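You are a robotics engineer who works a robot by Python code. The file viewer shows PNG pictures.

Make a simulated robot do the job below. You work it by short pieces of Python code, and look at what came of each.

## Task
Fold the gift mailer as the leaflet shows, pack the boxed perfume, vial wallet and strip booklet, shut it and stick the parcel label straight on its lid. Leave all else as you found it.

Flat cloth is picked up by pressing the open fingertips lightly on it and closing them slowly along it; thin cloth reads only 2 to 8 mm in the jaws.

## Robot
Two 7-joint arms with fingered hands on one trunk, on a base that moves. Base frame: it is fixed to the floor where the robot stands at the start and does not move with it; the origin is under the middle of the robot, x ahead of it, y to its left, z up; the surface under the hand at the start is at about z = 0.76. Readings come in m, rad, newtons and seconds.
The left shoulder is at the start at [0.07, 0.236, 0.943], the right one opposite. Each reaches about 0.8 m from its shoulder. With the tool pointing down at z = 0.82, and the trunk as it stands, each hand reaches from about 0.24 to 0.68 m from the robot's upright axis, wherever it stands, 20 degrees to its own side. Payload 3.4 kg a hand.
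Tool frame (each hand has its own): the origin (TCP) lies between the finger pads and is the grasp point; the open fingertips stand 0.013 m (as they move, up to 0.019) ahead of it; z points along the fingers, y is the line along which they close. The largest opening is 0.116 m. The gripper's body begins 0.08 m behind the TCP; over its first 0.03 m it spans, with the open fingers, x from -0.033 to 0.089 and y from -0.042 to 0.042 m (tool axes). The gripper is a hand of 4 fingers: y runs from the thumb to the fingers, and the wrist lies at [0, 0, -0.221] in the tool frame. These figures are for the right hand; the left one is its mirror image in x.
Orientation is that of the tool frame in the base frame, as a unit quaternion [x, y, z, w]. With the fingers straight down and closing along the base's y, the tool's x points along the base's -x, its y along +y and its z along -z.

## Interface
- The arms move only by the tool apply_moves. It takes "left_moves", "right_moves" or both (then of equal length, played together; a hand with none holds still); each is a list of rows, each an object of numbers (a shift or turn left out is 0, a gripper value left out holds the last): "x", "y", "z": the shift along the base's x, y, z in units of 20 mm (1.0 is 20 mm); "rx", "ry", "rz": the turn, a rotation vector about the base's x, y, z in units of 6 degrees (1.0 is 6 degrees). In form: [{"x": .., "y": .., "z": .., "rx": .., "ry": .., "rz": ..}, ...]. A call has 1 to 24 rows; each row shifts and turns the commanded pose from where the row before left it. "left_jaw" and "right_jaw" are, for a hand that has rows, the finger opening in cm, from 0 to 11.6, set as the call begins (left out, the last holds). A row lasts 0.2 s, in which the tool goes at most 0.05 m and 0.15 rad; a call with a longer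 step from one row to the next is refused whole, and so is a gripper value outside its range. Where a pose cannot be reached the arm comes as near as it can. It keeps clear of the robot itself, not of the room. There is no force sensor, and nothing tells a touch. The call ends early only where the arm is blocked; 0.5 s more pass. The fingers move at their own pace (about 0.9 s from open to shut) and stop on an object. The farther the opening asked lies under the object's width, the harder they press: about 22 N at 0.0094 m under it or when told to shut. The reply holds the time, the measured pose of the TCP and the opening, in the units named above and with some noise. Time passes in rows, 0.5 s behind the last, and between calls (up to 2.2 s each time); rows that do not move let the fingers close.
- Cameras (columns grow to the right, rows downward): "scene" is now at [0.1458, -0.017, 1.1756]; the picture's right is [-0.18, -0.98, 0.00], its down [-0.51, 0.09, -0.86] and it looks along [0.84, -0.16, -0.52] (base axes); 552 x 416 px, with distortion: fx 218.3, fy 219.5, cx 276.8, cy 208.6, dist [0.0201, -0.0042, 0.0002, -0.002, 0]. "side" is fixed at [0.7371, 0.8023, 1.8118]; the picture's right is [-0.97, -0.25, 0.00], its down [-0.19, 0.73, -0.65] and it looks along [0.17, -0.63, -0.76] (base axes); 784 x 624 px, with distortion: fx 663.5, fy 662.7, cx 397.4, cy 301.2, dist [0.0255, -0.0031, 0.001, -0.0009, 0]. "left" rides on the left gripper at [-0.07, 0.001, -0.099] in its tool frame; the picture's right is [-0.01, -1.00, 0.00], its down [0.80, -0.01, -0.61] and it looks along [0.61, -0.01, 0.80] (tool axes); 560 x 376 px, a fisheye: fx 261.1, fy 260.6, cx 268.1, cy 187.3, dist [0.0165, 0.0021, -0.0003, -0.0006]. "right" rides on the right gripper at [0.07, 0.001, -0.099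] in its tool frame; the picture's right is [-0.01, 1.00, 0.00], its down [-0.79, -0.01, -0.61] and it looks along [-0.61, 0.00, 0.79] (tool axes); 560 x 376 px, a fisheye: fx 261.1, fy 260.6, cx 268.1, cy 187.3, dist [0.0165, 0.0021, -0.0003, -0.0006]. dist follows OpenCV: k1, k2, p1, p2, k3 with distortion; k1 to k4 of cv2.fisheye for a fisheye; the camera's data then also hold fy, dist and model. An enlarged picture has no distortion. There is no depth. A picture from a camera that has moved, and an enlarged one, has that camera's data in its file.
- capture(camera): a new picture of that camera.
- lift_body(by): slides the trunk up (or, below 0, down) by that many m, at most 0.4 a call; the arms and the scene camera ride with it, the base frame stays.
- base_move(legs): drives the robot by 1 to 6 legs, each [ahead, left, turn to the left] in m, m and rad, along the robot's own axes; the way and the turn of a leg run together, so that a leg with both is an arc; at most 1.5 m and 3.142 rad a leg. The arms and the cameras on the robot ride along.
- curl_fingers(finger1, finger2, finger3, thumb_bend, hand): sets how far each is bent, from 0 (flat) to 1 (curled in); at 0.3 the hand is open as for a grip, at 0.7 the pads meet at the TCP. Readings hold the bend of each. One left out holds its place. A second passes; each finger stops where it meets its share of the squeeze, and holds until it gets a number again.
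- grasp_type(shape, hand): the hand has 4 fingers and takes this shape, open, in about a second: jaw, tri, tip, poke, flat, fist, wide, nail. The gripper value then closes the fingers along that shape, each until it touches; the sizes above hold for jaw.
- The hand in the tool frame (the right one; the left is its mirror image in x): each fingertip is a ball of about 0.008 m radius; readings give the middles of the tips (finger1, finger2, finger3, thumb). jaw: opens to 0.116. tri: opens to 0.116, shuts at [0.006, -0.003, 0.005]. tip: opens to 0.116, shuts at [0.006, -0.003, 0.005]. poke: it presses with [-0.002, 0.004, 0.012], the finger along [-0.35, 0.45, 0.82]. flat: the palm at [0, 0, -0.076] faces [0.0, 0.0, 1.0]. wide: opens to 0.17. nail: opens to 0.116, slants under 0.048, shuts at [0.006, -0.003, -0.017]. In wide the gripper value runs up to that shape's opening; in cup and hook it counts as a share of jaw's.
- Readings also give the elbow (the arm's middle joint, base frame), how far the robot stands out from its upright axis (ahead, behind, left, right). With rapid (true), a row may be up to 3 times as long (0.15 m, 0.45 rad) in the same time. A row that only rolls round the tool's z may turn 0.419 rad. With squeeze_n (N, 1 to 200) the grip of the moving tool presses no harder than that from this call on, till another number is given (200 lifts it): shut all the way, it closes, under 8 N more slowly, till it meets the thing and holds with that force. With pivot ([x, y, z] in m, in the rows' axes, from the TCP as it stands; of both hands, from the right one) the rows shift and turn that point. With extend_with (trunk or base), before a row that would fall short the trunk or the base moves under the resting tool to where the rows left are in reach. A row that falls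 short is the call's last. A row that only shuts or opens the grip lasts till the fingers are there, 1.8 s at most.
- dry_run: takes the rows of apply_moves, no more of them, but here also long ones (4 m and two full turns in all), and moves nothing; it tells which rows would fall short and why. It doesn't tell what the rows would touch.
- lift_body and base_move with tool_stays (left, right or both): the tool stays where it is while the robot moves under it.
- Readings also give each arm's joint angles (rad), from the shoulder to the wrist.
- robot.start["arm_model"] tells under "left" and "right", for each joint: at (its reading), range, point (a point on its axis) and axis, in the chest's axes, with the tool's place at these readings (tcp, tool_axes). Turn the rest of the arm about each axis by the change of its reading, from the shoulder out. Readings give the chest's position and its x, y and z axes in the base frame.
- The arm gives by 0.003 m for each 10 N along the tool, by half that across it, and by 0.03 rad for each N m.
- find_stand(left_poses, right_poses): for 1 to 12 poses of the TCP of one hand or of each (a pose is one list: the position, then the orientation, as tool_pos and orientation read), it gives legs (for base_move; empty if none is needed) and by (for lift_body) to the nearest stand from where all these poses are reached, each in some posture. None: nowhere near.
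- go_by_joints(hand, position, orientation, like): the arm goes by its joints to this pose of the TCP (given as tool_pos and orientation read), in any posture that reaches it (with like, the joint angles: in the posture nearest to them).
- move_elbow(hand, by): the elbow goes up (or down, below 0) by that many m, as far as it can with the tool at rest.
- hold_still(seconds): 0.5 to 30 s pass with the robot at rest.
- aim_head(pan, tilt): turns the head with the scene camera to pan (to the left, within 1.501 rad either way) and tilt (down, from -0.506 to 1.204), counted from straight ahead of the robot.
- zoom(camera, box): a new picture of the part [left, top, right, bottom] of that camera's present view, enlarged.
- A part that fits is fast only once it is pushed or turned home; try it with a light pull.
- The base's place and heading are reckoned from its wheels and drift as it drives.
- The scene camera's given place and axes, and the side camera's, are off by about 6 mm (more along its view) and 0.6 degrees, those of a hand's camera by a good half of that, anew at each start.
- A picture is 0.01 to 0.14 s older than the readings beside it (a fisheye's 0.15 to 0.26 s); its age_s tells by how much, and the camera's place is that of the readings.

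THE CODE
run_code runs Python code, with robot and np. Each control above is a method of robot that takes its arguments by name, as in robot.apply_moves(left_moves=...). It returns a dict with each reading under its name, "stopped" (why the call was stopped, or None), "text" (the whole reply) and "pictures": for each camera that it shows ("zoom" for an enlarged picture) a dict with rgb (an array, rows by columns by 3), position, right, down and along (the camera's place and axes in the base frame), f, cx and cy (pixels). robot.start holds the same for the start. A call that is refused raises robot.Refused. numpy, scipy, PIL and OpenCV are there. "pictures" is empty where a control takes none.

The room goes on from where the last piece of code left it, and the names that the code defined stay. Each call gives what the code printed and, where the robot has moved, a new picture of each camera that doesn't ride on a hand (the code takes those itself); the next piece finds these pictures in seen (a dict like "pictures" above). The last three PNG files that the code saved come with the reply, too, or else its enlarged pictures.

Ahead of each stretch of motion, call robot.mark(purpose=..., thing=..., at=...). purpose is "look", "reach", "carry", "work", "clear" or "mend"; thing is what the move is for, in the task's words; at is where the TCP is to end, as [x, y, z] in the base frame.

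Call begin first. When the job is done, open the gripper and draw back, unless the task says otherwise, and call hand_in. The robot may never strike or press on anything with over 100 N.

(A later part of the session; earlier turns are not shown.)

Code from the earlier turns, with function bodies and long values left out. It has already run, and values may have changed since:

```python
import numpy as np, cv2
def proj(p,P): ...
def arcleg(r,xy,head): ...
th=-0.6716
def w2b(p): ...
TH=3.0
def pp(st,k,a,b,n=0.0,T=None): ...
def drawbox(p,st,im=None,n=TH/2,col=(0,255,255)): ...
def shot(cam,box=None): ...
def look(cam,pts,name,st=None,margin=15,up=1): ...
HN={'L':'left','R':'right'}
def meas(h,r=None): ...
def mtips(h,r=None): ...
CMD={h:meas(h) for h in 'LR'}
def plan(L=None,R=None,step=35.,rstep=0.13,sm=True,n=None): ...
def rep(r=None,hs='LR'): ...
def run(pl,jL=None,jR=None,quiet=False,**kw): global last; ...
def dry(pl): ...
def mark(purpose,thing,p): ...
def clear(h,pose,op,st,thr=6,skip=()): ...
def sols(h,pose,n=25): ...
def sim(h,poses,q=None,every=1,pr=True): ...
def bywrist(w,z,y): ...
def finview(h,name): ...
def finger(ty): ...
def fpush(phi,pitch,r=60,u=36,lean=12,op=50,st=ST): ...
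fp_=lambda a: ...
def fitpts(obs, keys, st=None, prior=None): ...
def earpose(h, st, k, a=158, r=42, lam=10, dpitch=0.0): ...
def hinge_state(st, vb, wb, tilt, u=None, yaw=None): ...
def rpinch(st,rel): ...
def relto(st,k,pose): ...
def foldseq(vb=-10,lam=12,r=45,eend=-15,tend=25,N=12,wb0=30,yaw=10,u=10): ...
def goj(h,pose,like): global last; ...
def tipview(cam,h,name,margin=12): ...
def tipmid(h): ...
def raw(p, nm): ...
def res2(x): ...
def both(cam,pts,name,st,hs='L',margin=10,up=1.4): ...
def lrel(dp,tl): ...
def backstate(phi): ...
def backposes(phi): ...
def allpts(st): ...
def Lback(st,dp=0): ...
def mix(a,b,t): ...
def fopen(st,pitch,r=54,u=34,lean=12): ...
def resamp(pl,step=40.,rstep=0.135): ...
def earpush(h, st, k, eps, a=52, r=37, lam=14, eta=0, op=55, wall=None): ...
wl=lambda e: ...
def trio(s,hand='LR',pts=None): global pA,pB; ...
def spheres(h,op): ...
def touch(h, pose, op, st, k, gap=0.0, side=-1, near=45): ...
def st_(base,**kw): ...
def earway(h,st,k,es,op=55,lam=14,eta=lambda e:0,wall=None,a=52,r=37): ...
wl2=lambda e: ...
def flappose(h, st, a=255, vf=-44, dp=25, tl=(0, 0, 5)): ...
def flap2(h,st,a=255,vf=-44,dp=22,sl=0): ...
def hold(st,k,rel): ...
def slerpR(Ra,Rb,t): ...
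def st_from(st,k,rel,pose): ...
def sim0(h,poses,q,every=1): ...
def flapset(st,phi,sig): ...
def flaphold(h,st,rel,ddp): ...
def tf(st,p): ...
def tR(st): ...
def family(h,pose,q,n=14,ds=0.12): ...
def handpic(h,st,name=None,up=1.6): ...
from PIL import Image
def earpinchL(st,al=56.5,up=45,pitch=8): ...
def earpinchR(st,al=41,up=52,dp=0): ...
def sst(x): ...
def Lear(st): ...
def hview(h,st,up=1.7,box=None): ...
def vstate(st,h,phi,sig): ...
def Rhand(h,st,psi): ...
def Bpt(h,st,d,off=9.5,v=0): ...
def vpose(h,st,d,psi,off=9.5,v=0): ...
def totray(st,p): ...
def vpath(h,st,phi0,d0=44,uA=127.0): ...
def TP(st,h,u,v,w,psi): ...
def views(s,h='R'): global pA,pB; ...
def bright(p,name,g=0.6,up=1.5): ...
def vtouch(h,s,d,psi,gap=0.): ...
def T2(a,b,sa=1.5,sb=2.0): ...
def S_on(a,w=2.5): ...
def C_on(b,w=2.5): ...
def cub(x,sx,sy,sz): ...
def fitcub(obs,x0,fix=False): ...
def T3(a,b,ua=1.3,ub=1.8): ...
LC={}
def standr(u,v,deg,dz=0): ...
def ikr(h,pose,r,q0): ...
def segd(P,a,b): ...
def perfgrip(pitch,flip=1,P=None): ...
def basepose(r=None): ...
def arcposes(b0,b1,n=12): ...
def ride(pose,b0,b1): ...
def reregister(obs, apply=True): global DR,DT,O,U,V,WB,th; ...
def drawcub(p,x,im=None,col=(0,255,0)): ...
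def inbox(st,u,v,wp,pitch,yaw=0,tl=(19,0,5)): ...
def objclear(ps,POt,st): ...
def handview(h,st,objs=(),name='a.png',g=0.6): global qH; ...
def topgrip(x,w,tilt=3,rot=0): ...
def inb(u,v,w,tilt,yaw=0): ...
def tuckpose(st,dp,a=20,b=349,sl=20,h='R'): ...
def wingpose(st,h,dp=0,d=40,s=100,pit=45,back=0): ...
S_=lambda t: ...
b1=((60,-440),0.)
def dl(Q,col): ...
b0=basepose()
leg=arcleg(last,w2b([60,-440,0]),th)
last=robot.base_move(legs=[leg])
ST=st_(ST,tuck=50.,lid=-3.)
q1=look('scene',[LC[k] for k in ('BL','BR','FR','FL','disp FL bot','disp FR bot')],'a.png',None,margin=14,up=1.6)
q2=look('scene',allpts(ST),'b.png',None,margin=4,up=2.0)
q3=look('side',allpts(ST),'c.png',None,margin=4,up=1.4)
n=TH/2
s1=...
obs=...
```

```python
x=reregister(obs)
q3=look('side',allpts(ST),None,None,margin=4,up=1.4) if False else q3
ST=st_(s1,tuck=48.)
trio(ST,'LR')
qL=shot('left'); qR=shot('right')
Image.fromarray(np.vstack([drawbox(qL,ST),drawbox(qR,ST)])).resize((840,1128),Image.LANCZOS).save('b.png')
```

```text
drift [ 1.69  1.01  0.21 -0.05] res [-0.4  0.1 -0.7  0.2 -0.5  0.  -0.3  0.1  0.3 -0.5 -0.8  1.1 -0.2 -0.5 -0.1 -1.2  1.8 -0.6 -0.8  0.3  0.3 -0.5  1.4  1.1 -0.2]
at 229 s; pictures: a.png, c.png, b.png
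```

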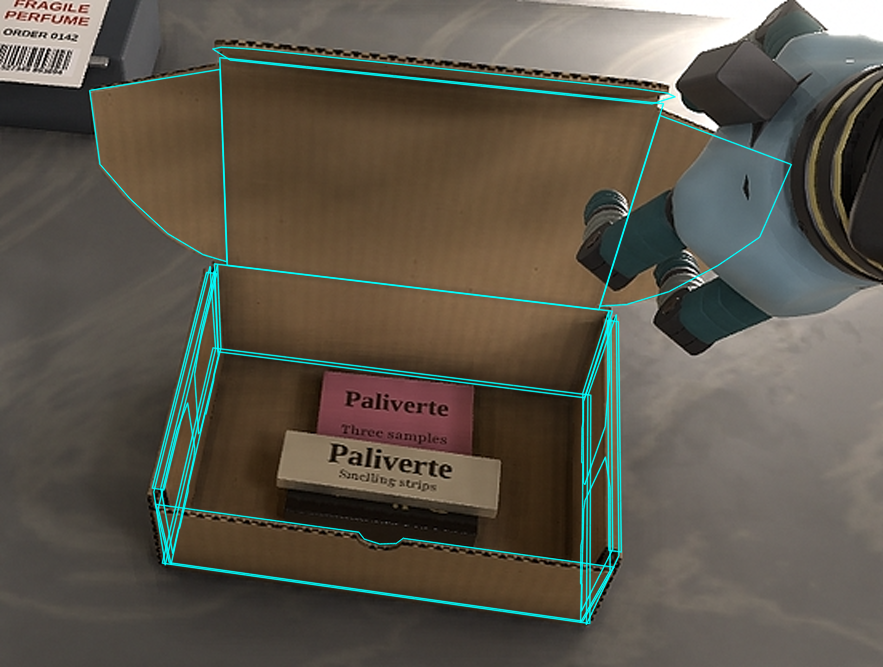

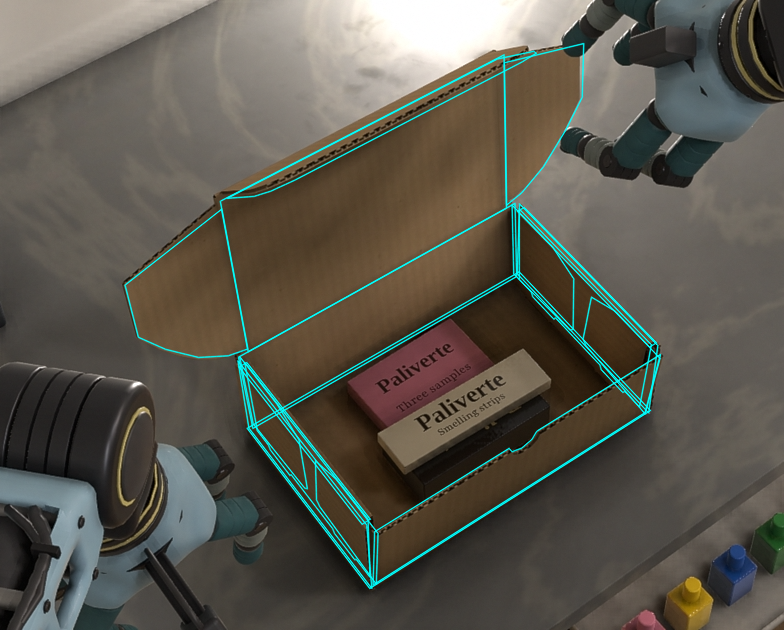

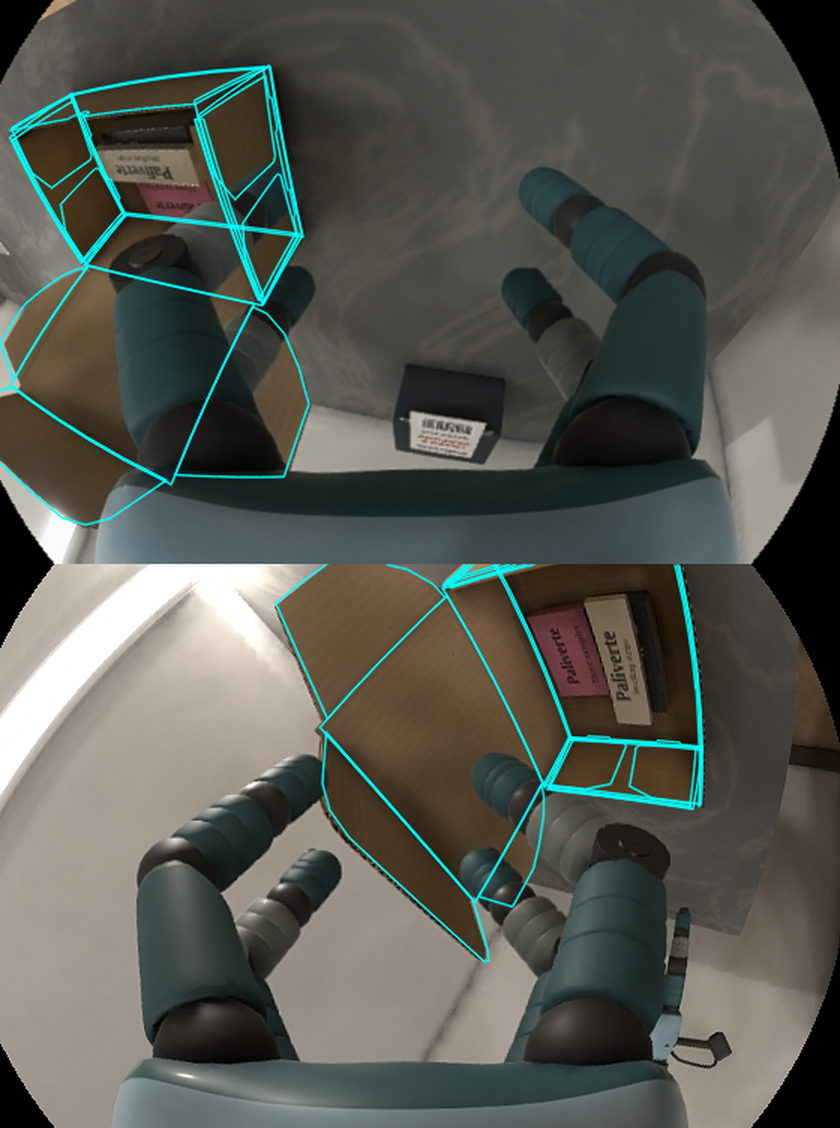

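```python
ST=st_(ST,tuck=47.)
def Wstates(s0,wend=99,l1=13,l2=45):
    out=[]
    for t in np.linspace(0,1,11):
        out.append((st_(s0,wL=s0['wL']+(wend-s0['wL'])*t,wR=s0['wR']+(wend-s0['wR'])*t,lid=s0['lid']+(l1-s0['lid'])*t*t),14*(1-t)-6*t))
    for t in np.linspace(0,1,6)[1:]:
        out.append((st_(s0,wL=wend,wR=wend,lid=l1+(l2-l1)*t),-6))
    return out
WS=Wstates(ST)
WP={h:[wingpose(s,h,dp) for s,dp in WS] for h in 'LR'}
pre={h:wingpose(ST,h,14,back=62) for h in 'LR'}
via={'R':(np.array([262,75,262.]),slerpR(CMD['R'][1],pre['R'][1],0.7)),'L':(np.array([-165,75,215.]),slerpR(CMD['L'][1],pre['L'][1],0.7))}
pl=plan(L=[via['L'],pre['L']],R=[via['R'],pre['R']])
for h in 'LR':
    print(h,len(pl[h]),[c for c in [clear(h,ps,42,ST,15) for ps in pl[h]] if c])
    Q=sim(h,pl[h],every=5); print(' fold'); Q=sim(h,WP[h],q=Q[-1],every=3)
    for (s,dp),ps in zip(WS,WP[h]): print(round(s['w'+h]),round(s['lid']),ps[0].round(0),clear(h,ps,3,s,15,skip=('w'+h,)))
d=dry({h:pl[h][::3]+WP[h] for h in 'LR'})
```

```text
L 11 []
0 [ 1.25  1.25 -1.36  2.07  1.46 -1.21 -0.89] m 0.44 el [-431. -267.  384.] 
5 [ 1.23  1.2  -1.25  1.84  1.77 -1.11 -1.76] m 0.68 el [-426. -257.  381.] 
10 [ 1.23  0.8  -1.1   1.24  1.96 -1.33 -2.63] m 0.38 el [-360. -175.  357.] 
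 fold
0 [ 1.17  0.7  -1.12  1.22  1.9  -1.23 -2.62] m 0.38 el [-338. -164.  337.] 
3 [ 1.1   0.95 -1.19  1.74  1.54 -0.87 -1.89] m 0.78 el [-388. -210.  342.] 
6 [ 1.06  0.98 -1.26  2.07  0.8  -0.92 -0.92] m 0.44 el [-392. -219.  336.] 
9 [ 0.95  0.75 -1.29  2.17  0.26 -1.36 -0.33] m 0.35 el [-348. -194.  294.] 
12 [ 0.81  0.68 -1.44  2.18 -0.29 -1.48 -0.05] m 0.34 el [-331. -207.  257.] 
15 [ 0.61  0.65 -1.57  2.   -0.91 -1.44  0.21] m 0.51 el [-323. -242.  221.] 
-2 1 [-83. 144. 186.] {}
8 1 [-83. 136. 186.] {}
18 1 [-81. 128. 186.] {}
28 2 [-79. 120. 186.] {}
38 3 [-75. 112. 186.] {}
48 4 [-70. 105. 186.] {}
59 5 [-64.  98. 185.] {}
69 7 [-57.  91. 183.] {}
79 9 [-50.  86. 182.] {}
89 11 [-42.  81. 180.] {}
99 13 [-35.  78. 177.] {}
99 19 [-35.  67. 170.] {}
99 26 [-35.  58. 162.] {}
99 32 [-36.  50. 152.] {}
99 39 [-36.  42. 142.] {}
99 45 [-36.  36. 131.] {}
R 11 []
0 [ 1.37  1.01 -1.27  2.34  0.96 -1.34 -1.31] m 0.17 el [ 508. -203.  389.] 
5 [ 1.29  1.22 -1.18  2.03  1.6  -1.04 -2.  ] m 0.49 el [ 539. -253.  392.] 
10 [ 1.21  0.9  -1.1   1.32  1.99 -1.3  -2.61] m 0.39 el [ 490. -189.  360.] 
 fold
0 [ 1.14  0.8  -1.12  1.3   1.93 -1.2  -2.6 ] m 0.41 el [ 470. -176.  340.] 
3 [ 1.09  1.04 -1.19  1.8   1.55 -0.83 -1.85] m 0.71 el [ 514. -223.  350.] 
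6 [ 1.04  1.05 -1.25  2.13  0.78 -0.92 -0.86] m 0.39 el [ 516. -229.  343.] 
9 [ 0.94  0.81 -1.29  2.21  0.25 -1.4  -0.28] m 0.30 el [ 470. -197.  298.] 
12 [ 0.8   0.72 -1.45  2.21 -0.3  -1.53 -0.01] m 0.31 el [ 450. -208.  261.] 
15 [ 0.6   0.67 -1.57  2.02 -0.91 -1.5   0.21] m 0.49 el [ 440. -241.  223.] 
-3 1 [215. 137. 186.] {}
7 1 [215. 130. 186.] {}
17 1 [213. 122. 186.] {}
28 2 [210. 114. 186.] {}
38 3 [205. 106. 186.] {}
48 4 [200.  98. 186.] {}
58 5 [194.  92. 185.] {}
68 7 [187.  86. 183.] {}
79 9 [179.  80. 182.] {}
89 11 [172.  76. 180.] {}
99 13 [164.  73. 177.] {}
99 19 [164.  63. 170.] {}
99 26 [164.  53. 162.] {}
99 32 [163.  45. 152.] {}
99 39 [163.  38. 142.] {}
99 45 [163.  32. 131.] {}
dry 20 every row is in reach
left fingertips at the last pose, as now bent (base frame): [[0.954, 0.186, 0.869], [0.957, 0.187, 0.907], [1.005, 0.251, 0.905], [1.002, 0.252, 0.867]]
right fingertips at the last pose, as now bent (base frame): [[0.873, 0.088, 0.871], [0.874, 0.085, 0.909], [0.835, 0.042, 0.907], [0.833, 0.044, 0.869]]
at 229 s; pictures: scene, side
```

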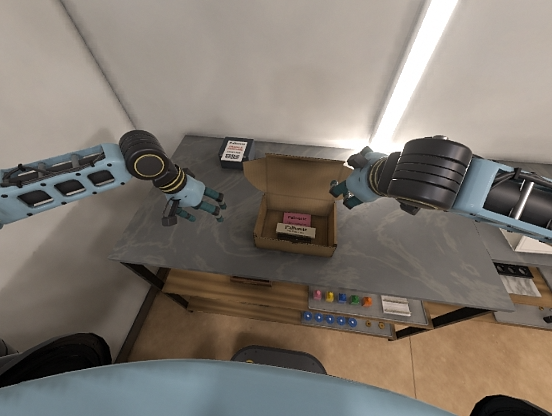

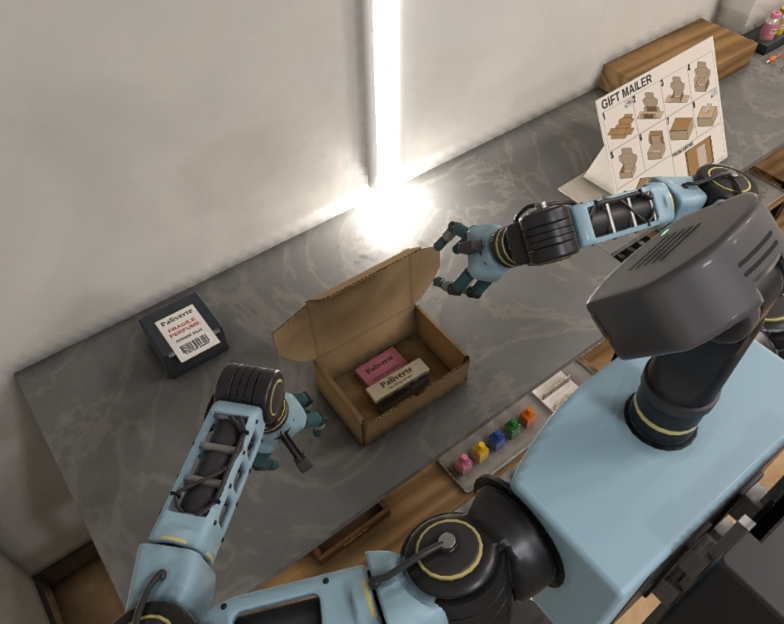

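```python
pre={h:wingpose(ST,h,14,back=68) for h in 'LR'}
pl=plan(L=[via['L'],pre['L'],WP['L'][0]],R=[via['R'],pre['R'],WP['R'][0]],step=30,rstep=0.125)
for h in 'LR': print(h,len(pl[h]),[c for c in [clear(h,ps,42,ST,14) for ps in pl[h]] if c])
d=dry(pl); assert 'every row' in d['text']
mark('reach','gift mailer lid wings',WP['R'][0][0])
run(pl,jL=4.2)
trio(ST,'LR')
qL=shot('left'); qR=shot('right')
Image.fromarray(np.vstack([drawbox(qL,ST),drawbox(qR,ST)])).resize((840,1128),Image.LANCZOS).save('b.png')
```

```text
L 13 [{'wL': (12.7, 'tip')}]
R 13 [{'wR': (11.5, 'tip')}]
dry 13 every row is in reach
left fingertips at the last pose, as now bent (base frame): [[1.057, 0.222, 0.926], [1.047, 0.197, 0.953], [1.118, 0.16, 0.949], [1.13, 0.185, 0.923]]
right fingertips at the last pose, as now bent (base frame): [[0.875, -0.022, 0.928], [0.897, -0.005, 0.954], [0.934, -0.05, 0.951], [0.913, -0.067, 0.925]]
L pos [-84.2 144.3 185.8] err [-0.9  0.1  0.1] rot [-0.  -0.   0.2] w 0.0404 q [ 1.2   0.73 -1.19  1.24  1.95 -1.19 -2.62] el [-344. -166.  349.]
R pos [214.6 136.3 186. ] err [-0.8 -1.2  0.3] rot [-0.1  0.3 -0.1] w 0.0425 q [ 1.16  0.82 -1.16  1.31  1.95 -1.17 -2.59] el [ 475. -177.  345.]
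at 232 s; pictures: scene, side, a.png, c.png, b.png
```

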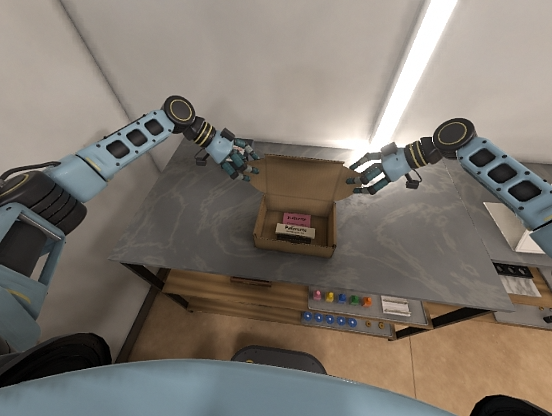

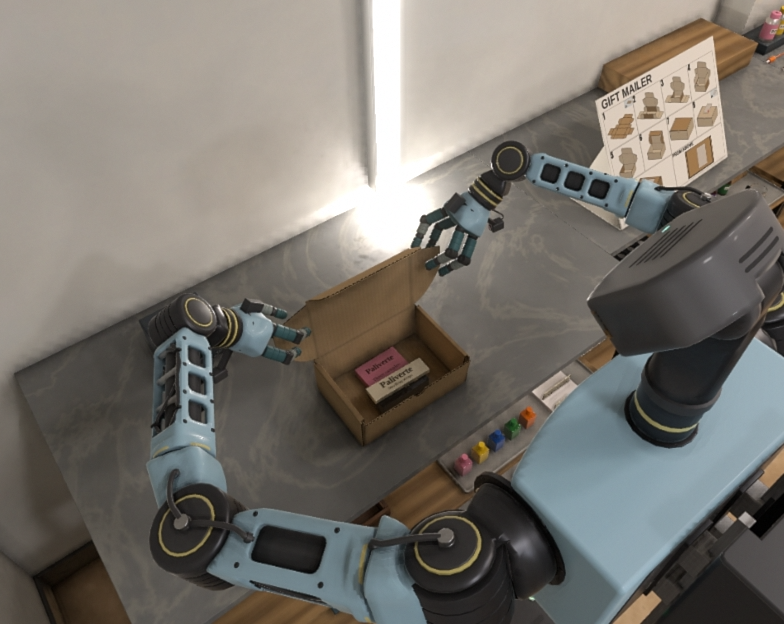

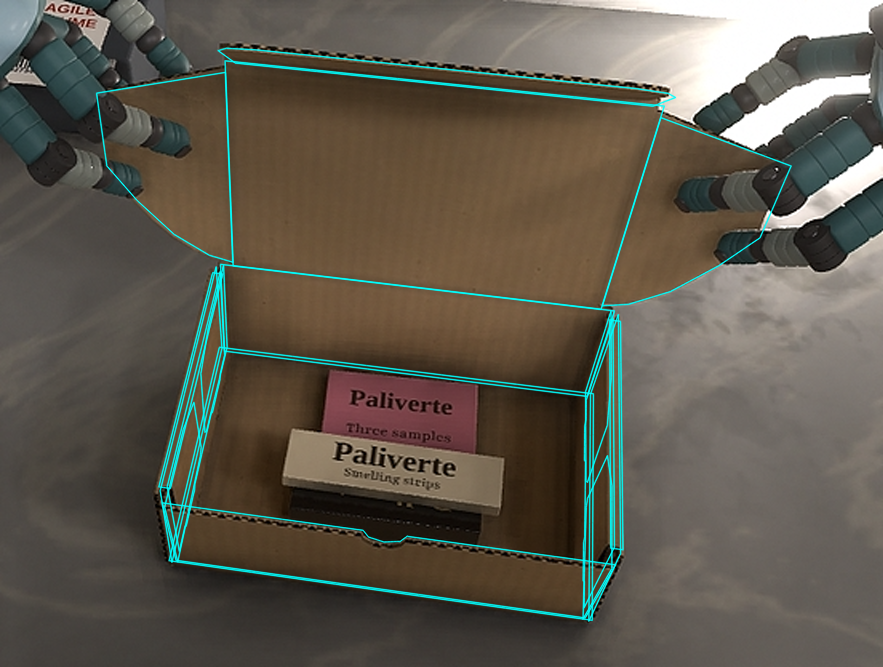

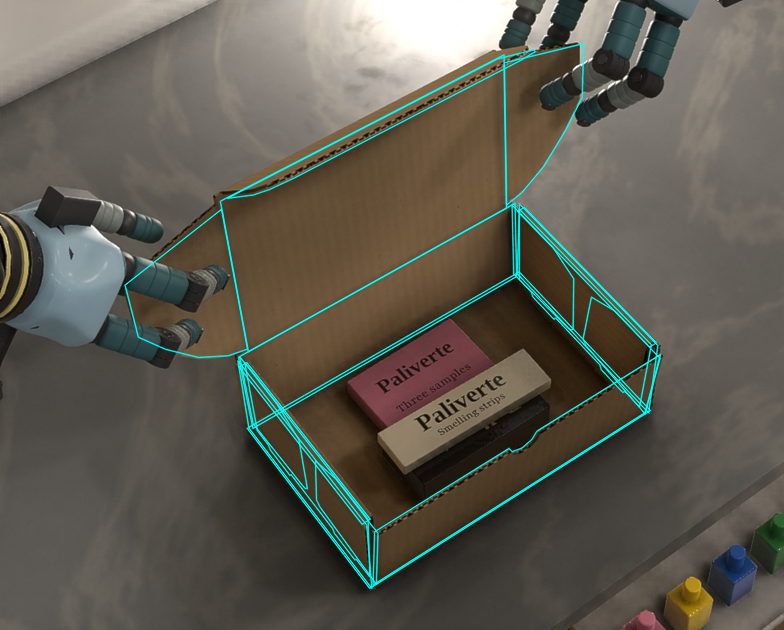

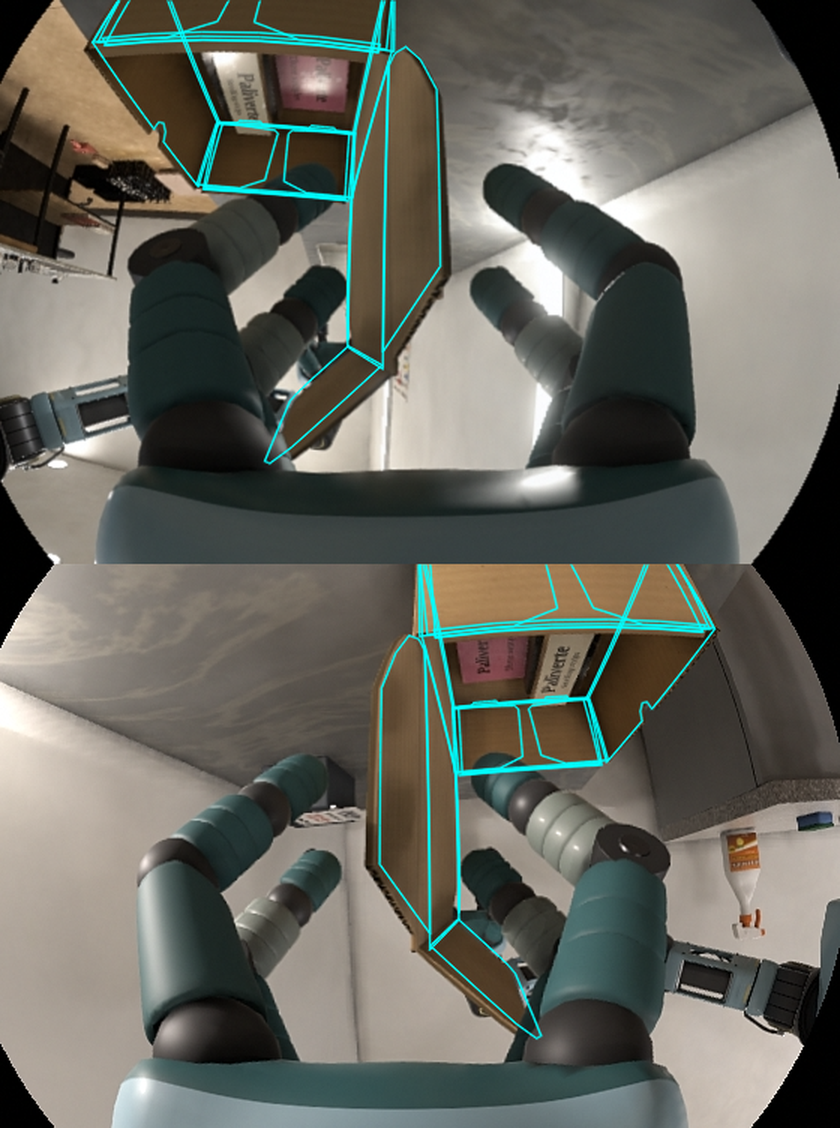

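```python
dps=[14,19,21,20,17,13,9,5,1,-3,-6]+[-6]*5
WS=[(s,dp) for (s,_),dp in zip(WS,dps)]
WP={h:[wingpose(s,h,dp) for s,dp in WS] for h in 'LR'}
mark('work','gift mailer lid wings',WP['R'][10][0])
run({h:[CMD[h]] for h in 'LR'},jL=0,jR=0)
run(resamp({h:WP[h][1:7] for h in 'LR'},rstep=0.12))
s=WS[6][0]
trio(s,'LR')
qL=shot('left'); qR=shot('right')
Image.fromarray(np.vstack([drawbox(qL,s),drawbox(qR,s)])).resize((840,1128),Image.LANCZOS).save('b.png')
```

```text
L pos [-83.7 144.  185.7] err [-0.4 -0.1 -0. ] rot [ 0.  -0.   0.1] w 0.0033 q [ 1.2   0.73 -1.19  1.24  1.96 -1.19 -2.63] el [-345. -167.  346.]
R pos [212.9 136.7 187.2] err [-2.6 -0.8  1.5] rot [-0.1  0.3 -0.1] w 0.0034 q [ 1.16  0.82 -1.16  1.31  1.95 -1.17 -2.59] el [ 470. -180.  346.]
L pos [-63.2  96.2 184.5] err [ 0.1 -1.3 -0.2] rot [ 0.1 -0.  -0.6] w 0.0034 q [ 1.14  0.96 -1.36  2.11  0.69 -0.98 -0.7 ] el [-389. -209.  347.]
R pos [193.2  90.  185.3] err [-0.2 -1.4  0.6] rot [ 0.2 -0.1  0.2] w 0.0037 q [ 1.1   1.02 -1.32  2.16  0.65 -1.01 -0.65] el [ 511. -222.  345.]
at 237 s; pictures: scene, side, a.png, c.png, b.png
```

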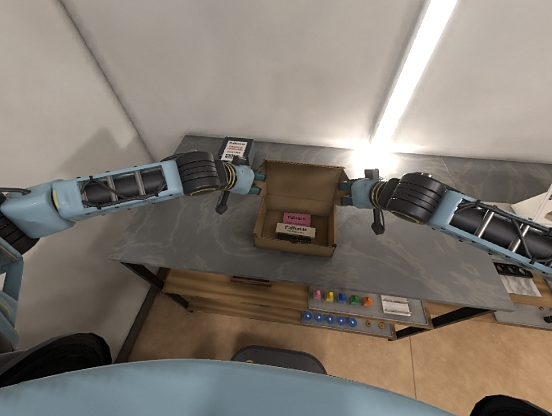

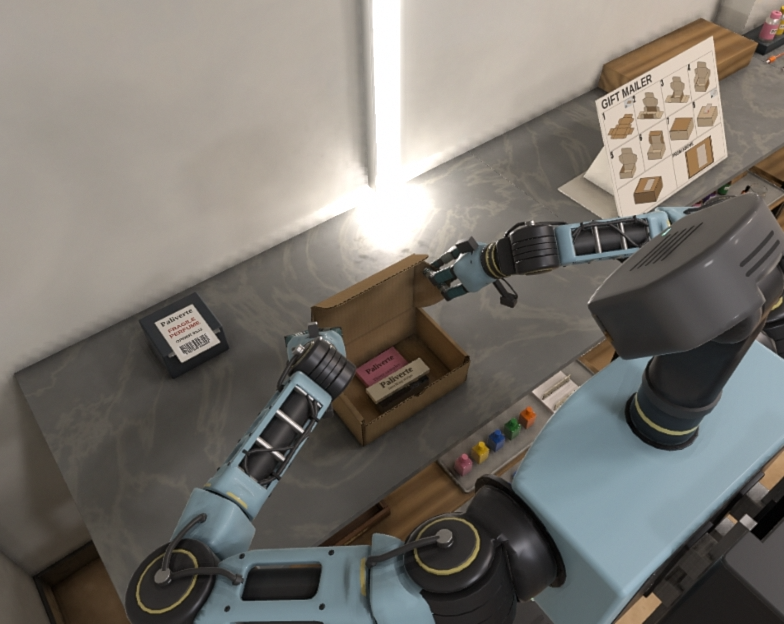

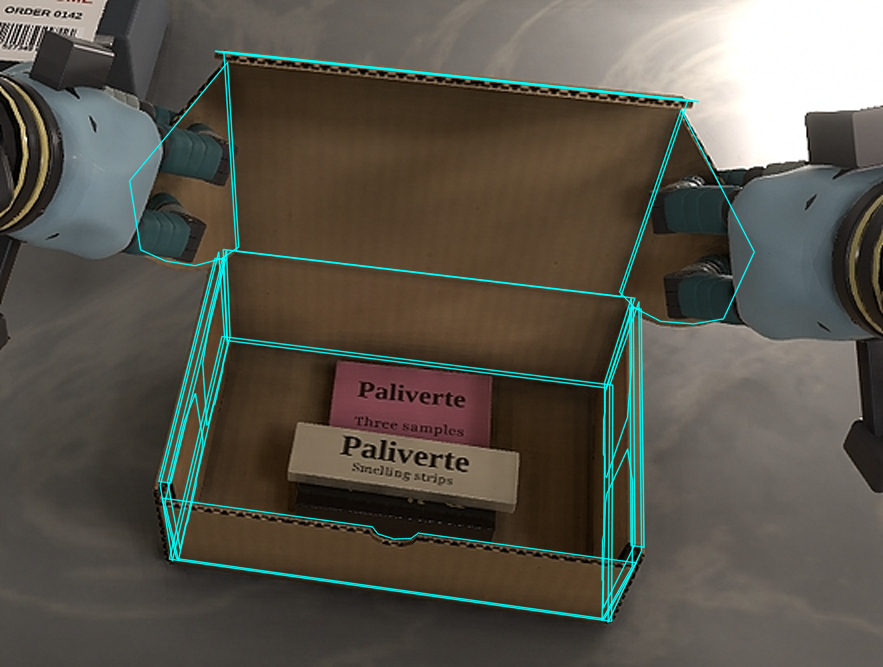

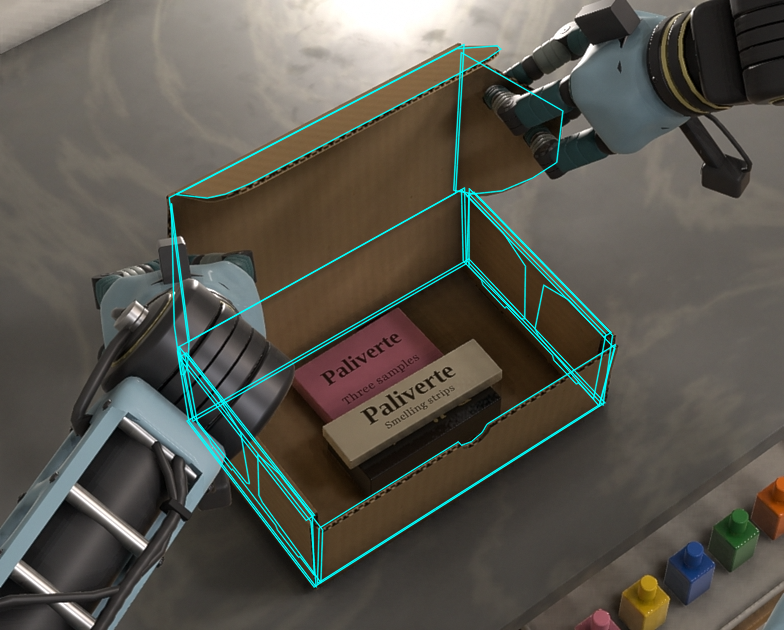

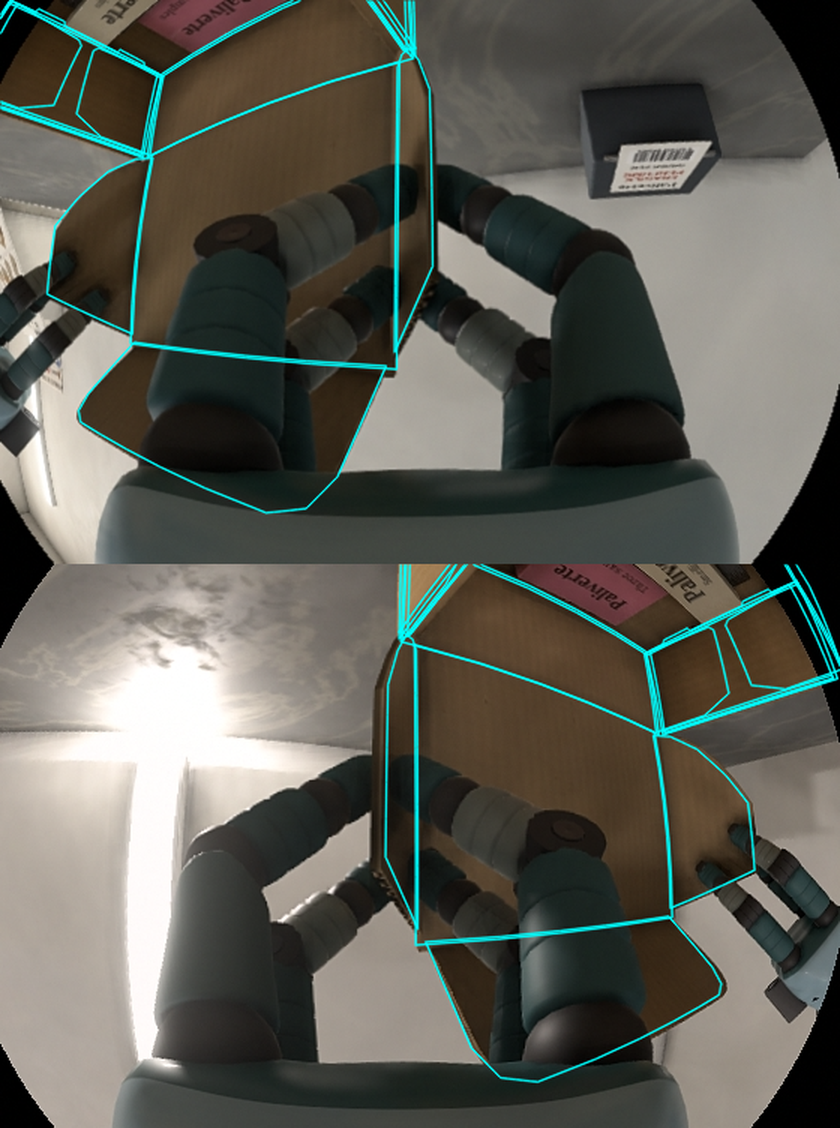

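```python
WS=[(s,dp) for (s,_),dp in zip(Wstates(ST,wend=97),[14,19,21,20,17,13,9,6,2,-1,-4]+[-4]*5)]
WP={h:[wingpose(s,h,dp) for s,dp in WS] for h in 'LR'}
run(resamp({h:WP[h][7:11] for h in 'LR'},rstep=0.11))
s=WS[10][0]
trio(s,'LR')
qL=shot('left'); qR=shot('right')
Image.fromarray(np.vstack([bright(qL['rgb']) if False else qL['rgb'],qR['rgb']])).resize((1120,1504),Image.LANCZOS).save('b.png')
```

```text
L pos [-37.9  76.2 177.1] err [-1.5 -1.3 -0.2] rot [-0.1 -0.1  0.5] w 0.0032 q [ 1.03  0.68 -1.42  2.15  0.17 -1.51 -0.11] el [-330. -176.  300.]
R pos [165.9  70.6 178.6] err [ 0.5 -2.   1.3] rot [-0.2  0.2 -0.6] w 0.0044 q [ 0.99  0.71 -1.39  2.19  0.15 -1.56 -0.09] el [ 447. -183.  298.]
at 239 s; pictures: scene, side, a.png, c.png, b.png
```

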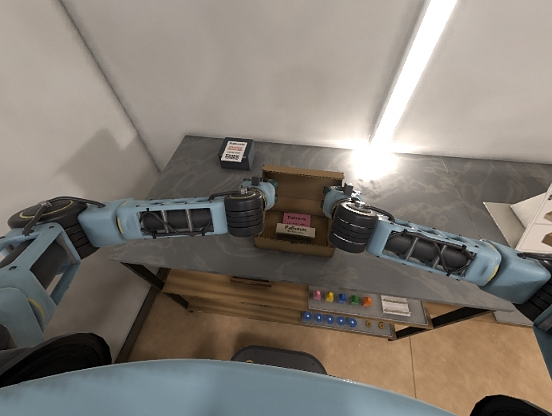

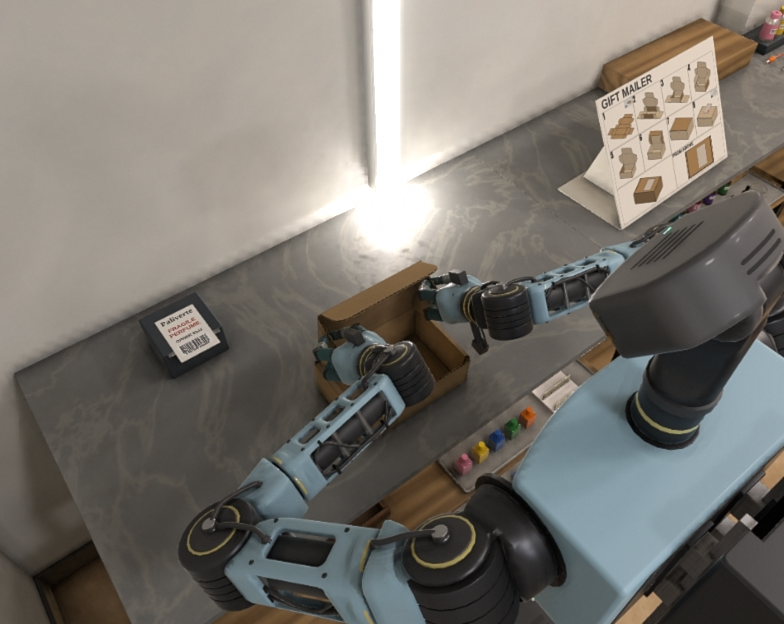

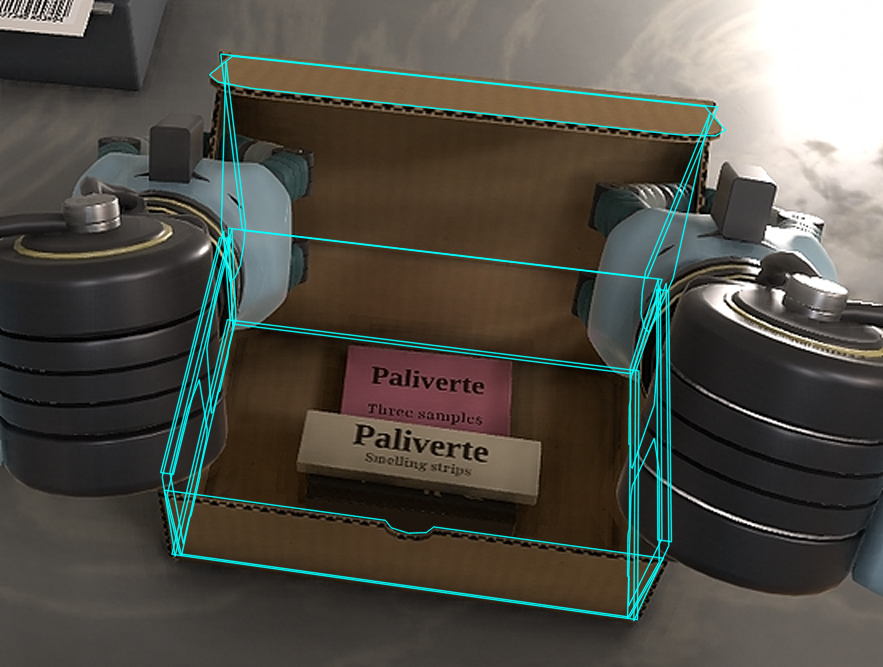

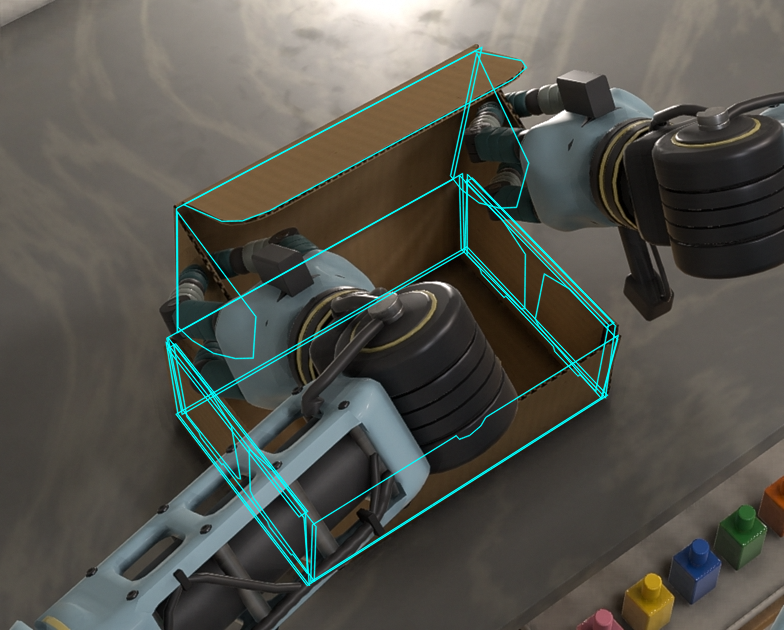

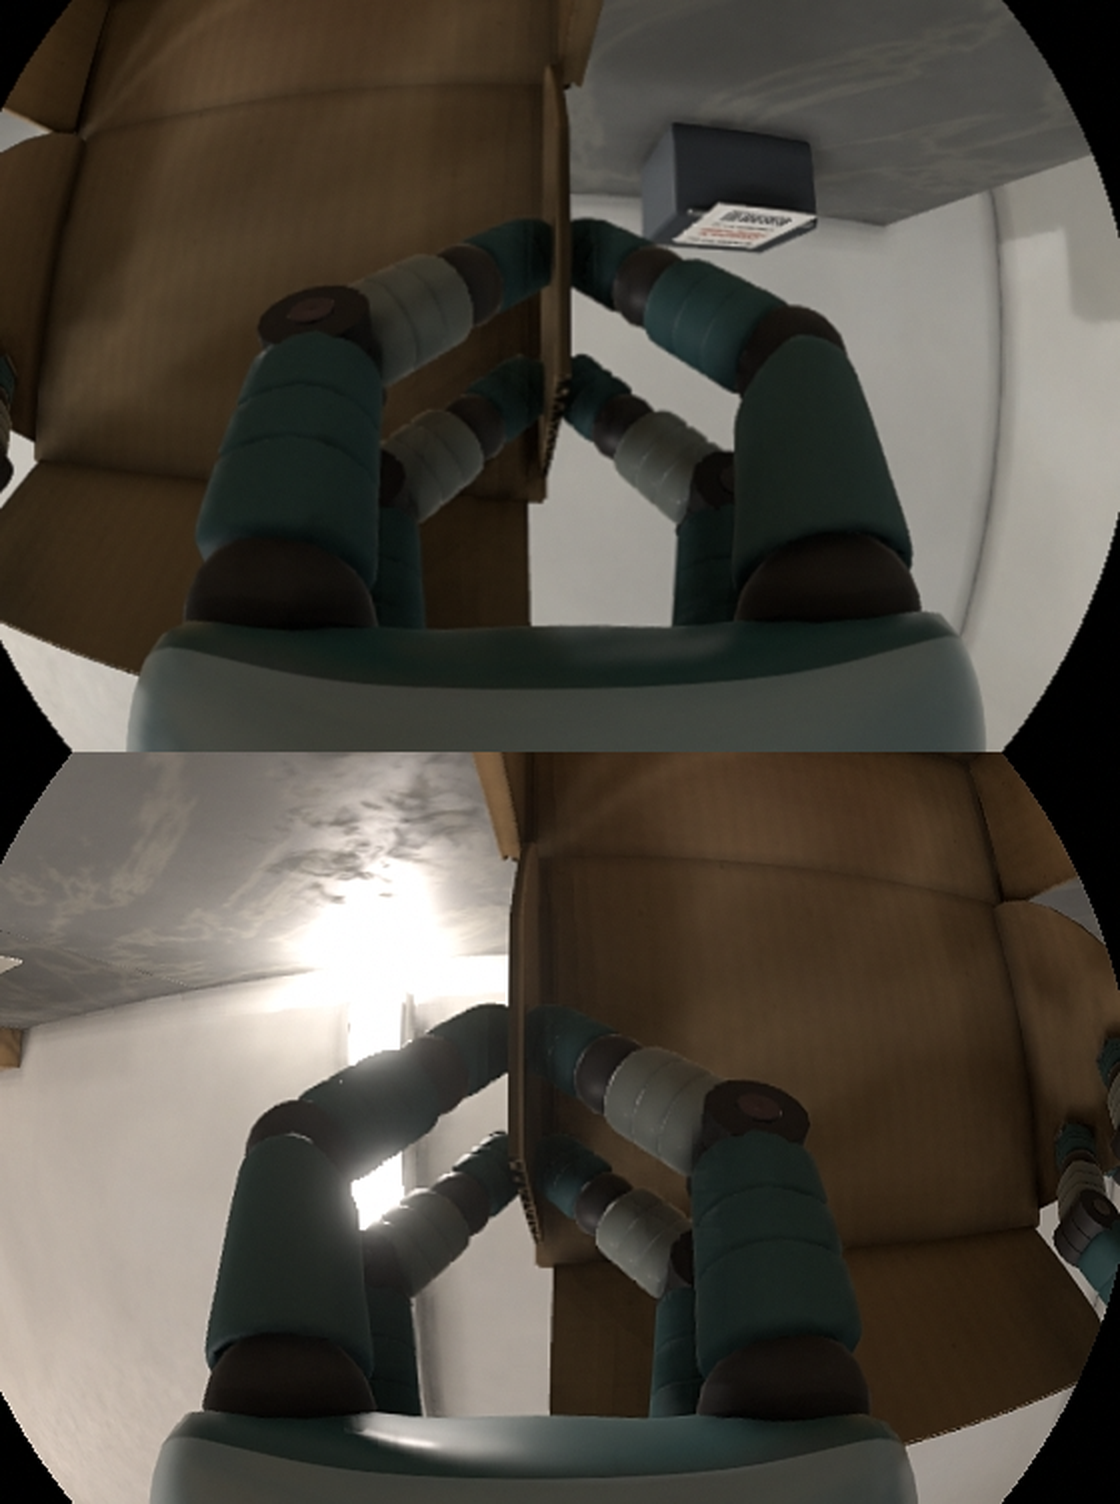

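```python
s=WS[10][0]
ims=[]; qs={}
for h in 'LR':
    q=shot(HN[h],[205,0,345,270] if h=='L' else [195,0,335,270]); qs[h]=q
    im=(255*(q['rgb']/255.)**0.55).astype(np.uint8); print(im.shape); ims.append(im)
    sg=1 if h=='R' else -1
    for a in (90,97):
        s2=st_(s,wL=a,wR=a); print(h,a,[proj(q,w2b(pp(s2,'w'+h,sg*x,y)))[0].round(0).tolist() for x,y in [(106,157),(120,160),(140,173),(160,196),(175,219),(175,269),(106,293)]])
    print(' wall inner top back',proj(q,w2b(pp(s,'in'+h,sg*202,72.5,-TH/2*0)))[0].round(0),'lid corner',proj(q,w2b(pp(s,'lid',sg*106,300)))[0].round(0))
Image.fromarray(ims[0]).save('a.png'); Image.fromarray(ims[1]).save('b.png')
print(mtips('L').round(1),mtips('R').round(1))
for h in 'LR': print(h,[totray(ST,t).round(1) for t in mtips(h)])
```

```text
(560, 560, 3)
L 90 [[274.0, 134.0], [277.0, 114.0], [282.0, 102.0], [290.0, 122.0], [297.0, 165.0], [298.0, 389.0], [271.0, 490.0]]
L 97 [[274.0, 134.0], [272.0, 114.0], [269.0, 102.0], [264.0, 121.0], [259.0, 165.0], [257.0, 388.0], [271.0, 490.0]]
 wall inner top back [289. 118.] lid corner [271. 510.]
(560, 560, 3)
R 90 [[281.0, 165.0], [278.0, 147.0], [273.0, 141.0], [266.0, 166.0], [258.0, 213.0], [257.0, 422.0], [281.0, 506.0]]
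R 97 [[281.0, 165.0], [283.0, 147.0], [285.0, 141.0], [289.0, 165.0], [293.0, 213.0], [294.0, 422.0], [281.0, 506.0]]
 wall inner top back [267. 150.] lid corner [281. 526.]
[[-33.1  67.2 159.8]
 [-34.1  90.8 190.6]
 [-44.9  90.2 190.1]
 [-45.3  67.  160. ]] [[162.3  62.4 161.6]
 [162.3  84.9 191.8]
 [173.8  84.2 191.1]
 [174.   61.3 161.6]]
L [array([-97.4,  10.3, 159.8]), array([-98.9,  33.9, 190.6]), array([-109.8,   33. ,  190.1]), array([-109.6,    9.8,  160. ])]
R [array([ 98. ,  10.2, 161.6]), array([ 97.5,  32.7, 191.8]), array([109.1,  32.3, 191.1]), array([109.8,   9.4, 161.6])]
at 239 s; pictures: a.png, b.png
```

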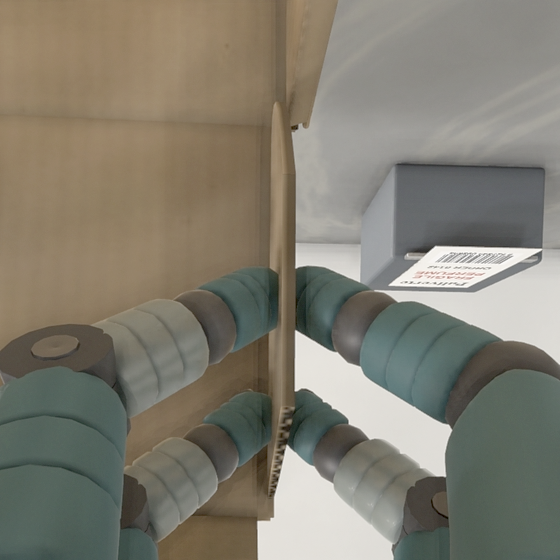

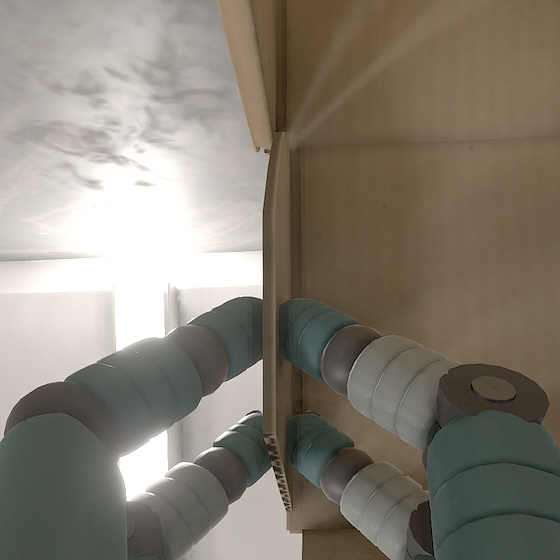

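```python
W2=[(st_(ST,wL=99,wR=99,lid=l,back=ST['back']+1.2*(l-13)/31),-6) for l in (16,22,28,33,38.5,44)]
WP2={h:[wingpose(s,h,dp) for s,dp in W2] for h in 'LR'}
for h in 'LR': print([clear(h,ps,3,s,16,skip=('w'+h,)) for (s,_),ps in zip(W2,WP2[h])])
d=dry(WP2); assert 'every row' in d['text']
mark('work','gift mailer lid',WP2['R'][-1][0])
run(resamp(WP2,rstep=0.075))
s=st_(W2[-1][0],wL=91,wR=91)
trio(s,'LR')
qL=shot('left'); qR=shot('right')
Image.fromarray((255*(np.vstack([qL['rgb'],qR['rgb']])/255.)**0.6).astype(np.uint8)).resize((840,1128),Image.LANCZOS).save('b.png')
```

```text
[{}, {}, {}, {}, {}, {}]
[{}, {}, {}, {}, {}, {}]
dry 6 every row is in reach
left fingertips at the last pose, as now bent (base frame): [[0.973, 0.219, 0.868], [0.976, 0.217, 0.906], [0.983, 0.227, 0.905], [0.98, 0.228, 0.868]]
right fingertips at the last pose, as now bent (base frame): [[0.853, 0.071, 0.87], [0.856, 0.069, 0.908], [0.848, 0.06, 0.907], [0.845, 0.062, 0.869]]
L pos [-37.6  33.4 132.3] err [-1.6 -1.2  1.2] rot [-0.2 -0.1  0. ] w 0.0033 q [ 0.81  0.64 -1.78  2.01 -0.81 -1.56  0.3 ] el [-321. -208.  246.]
R pos [164.1  29.  132.5] err [ 1.1 -0.7  1.4] rot [-0.1  0.4 -0.3] w 0.0044 q [ 0.78  0.66 -1.77  2.03 -0.82 -1.62  0.3 ] el [ 437. -213.  246.]
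at 241 s; pictures: scene, side, a.png, c.png, b.png
```

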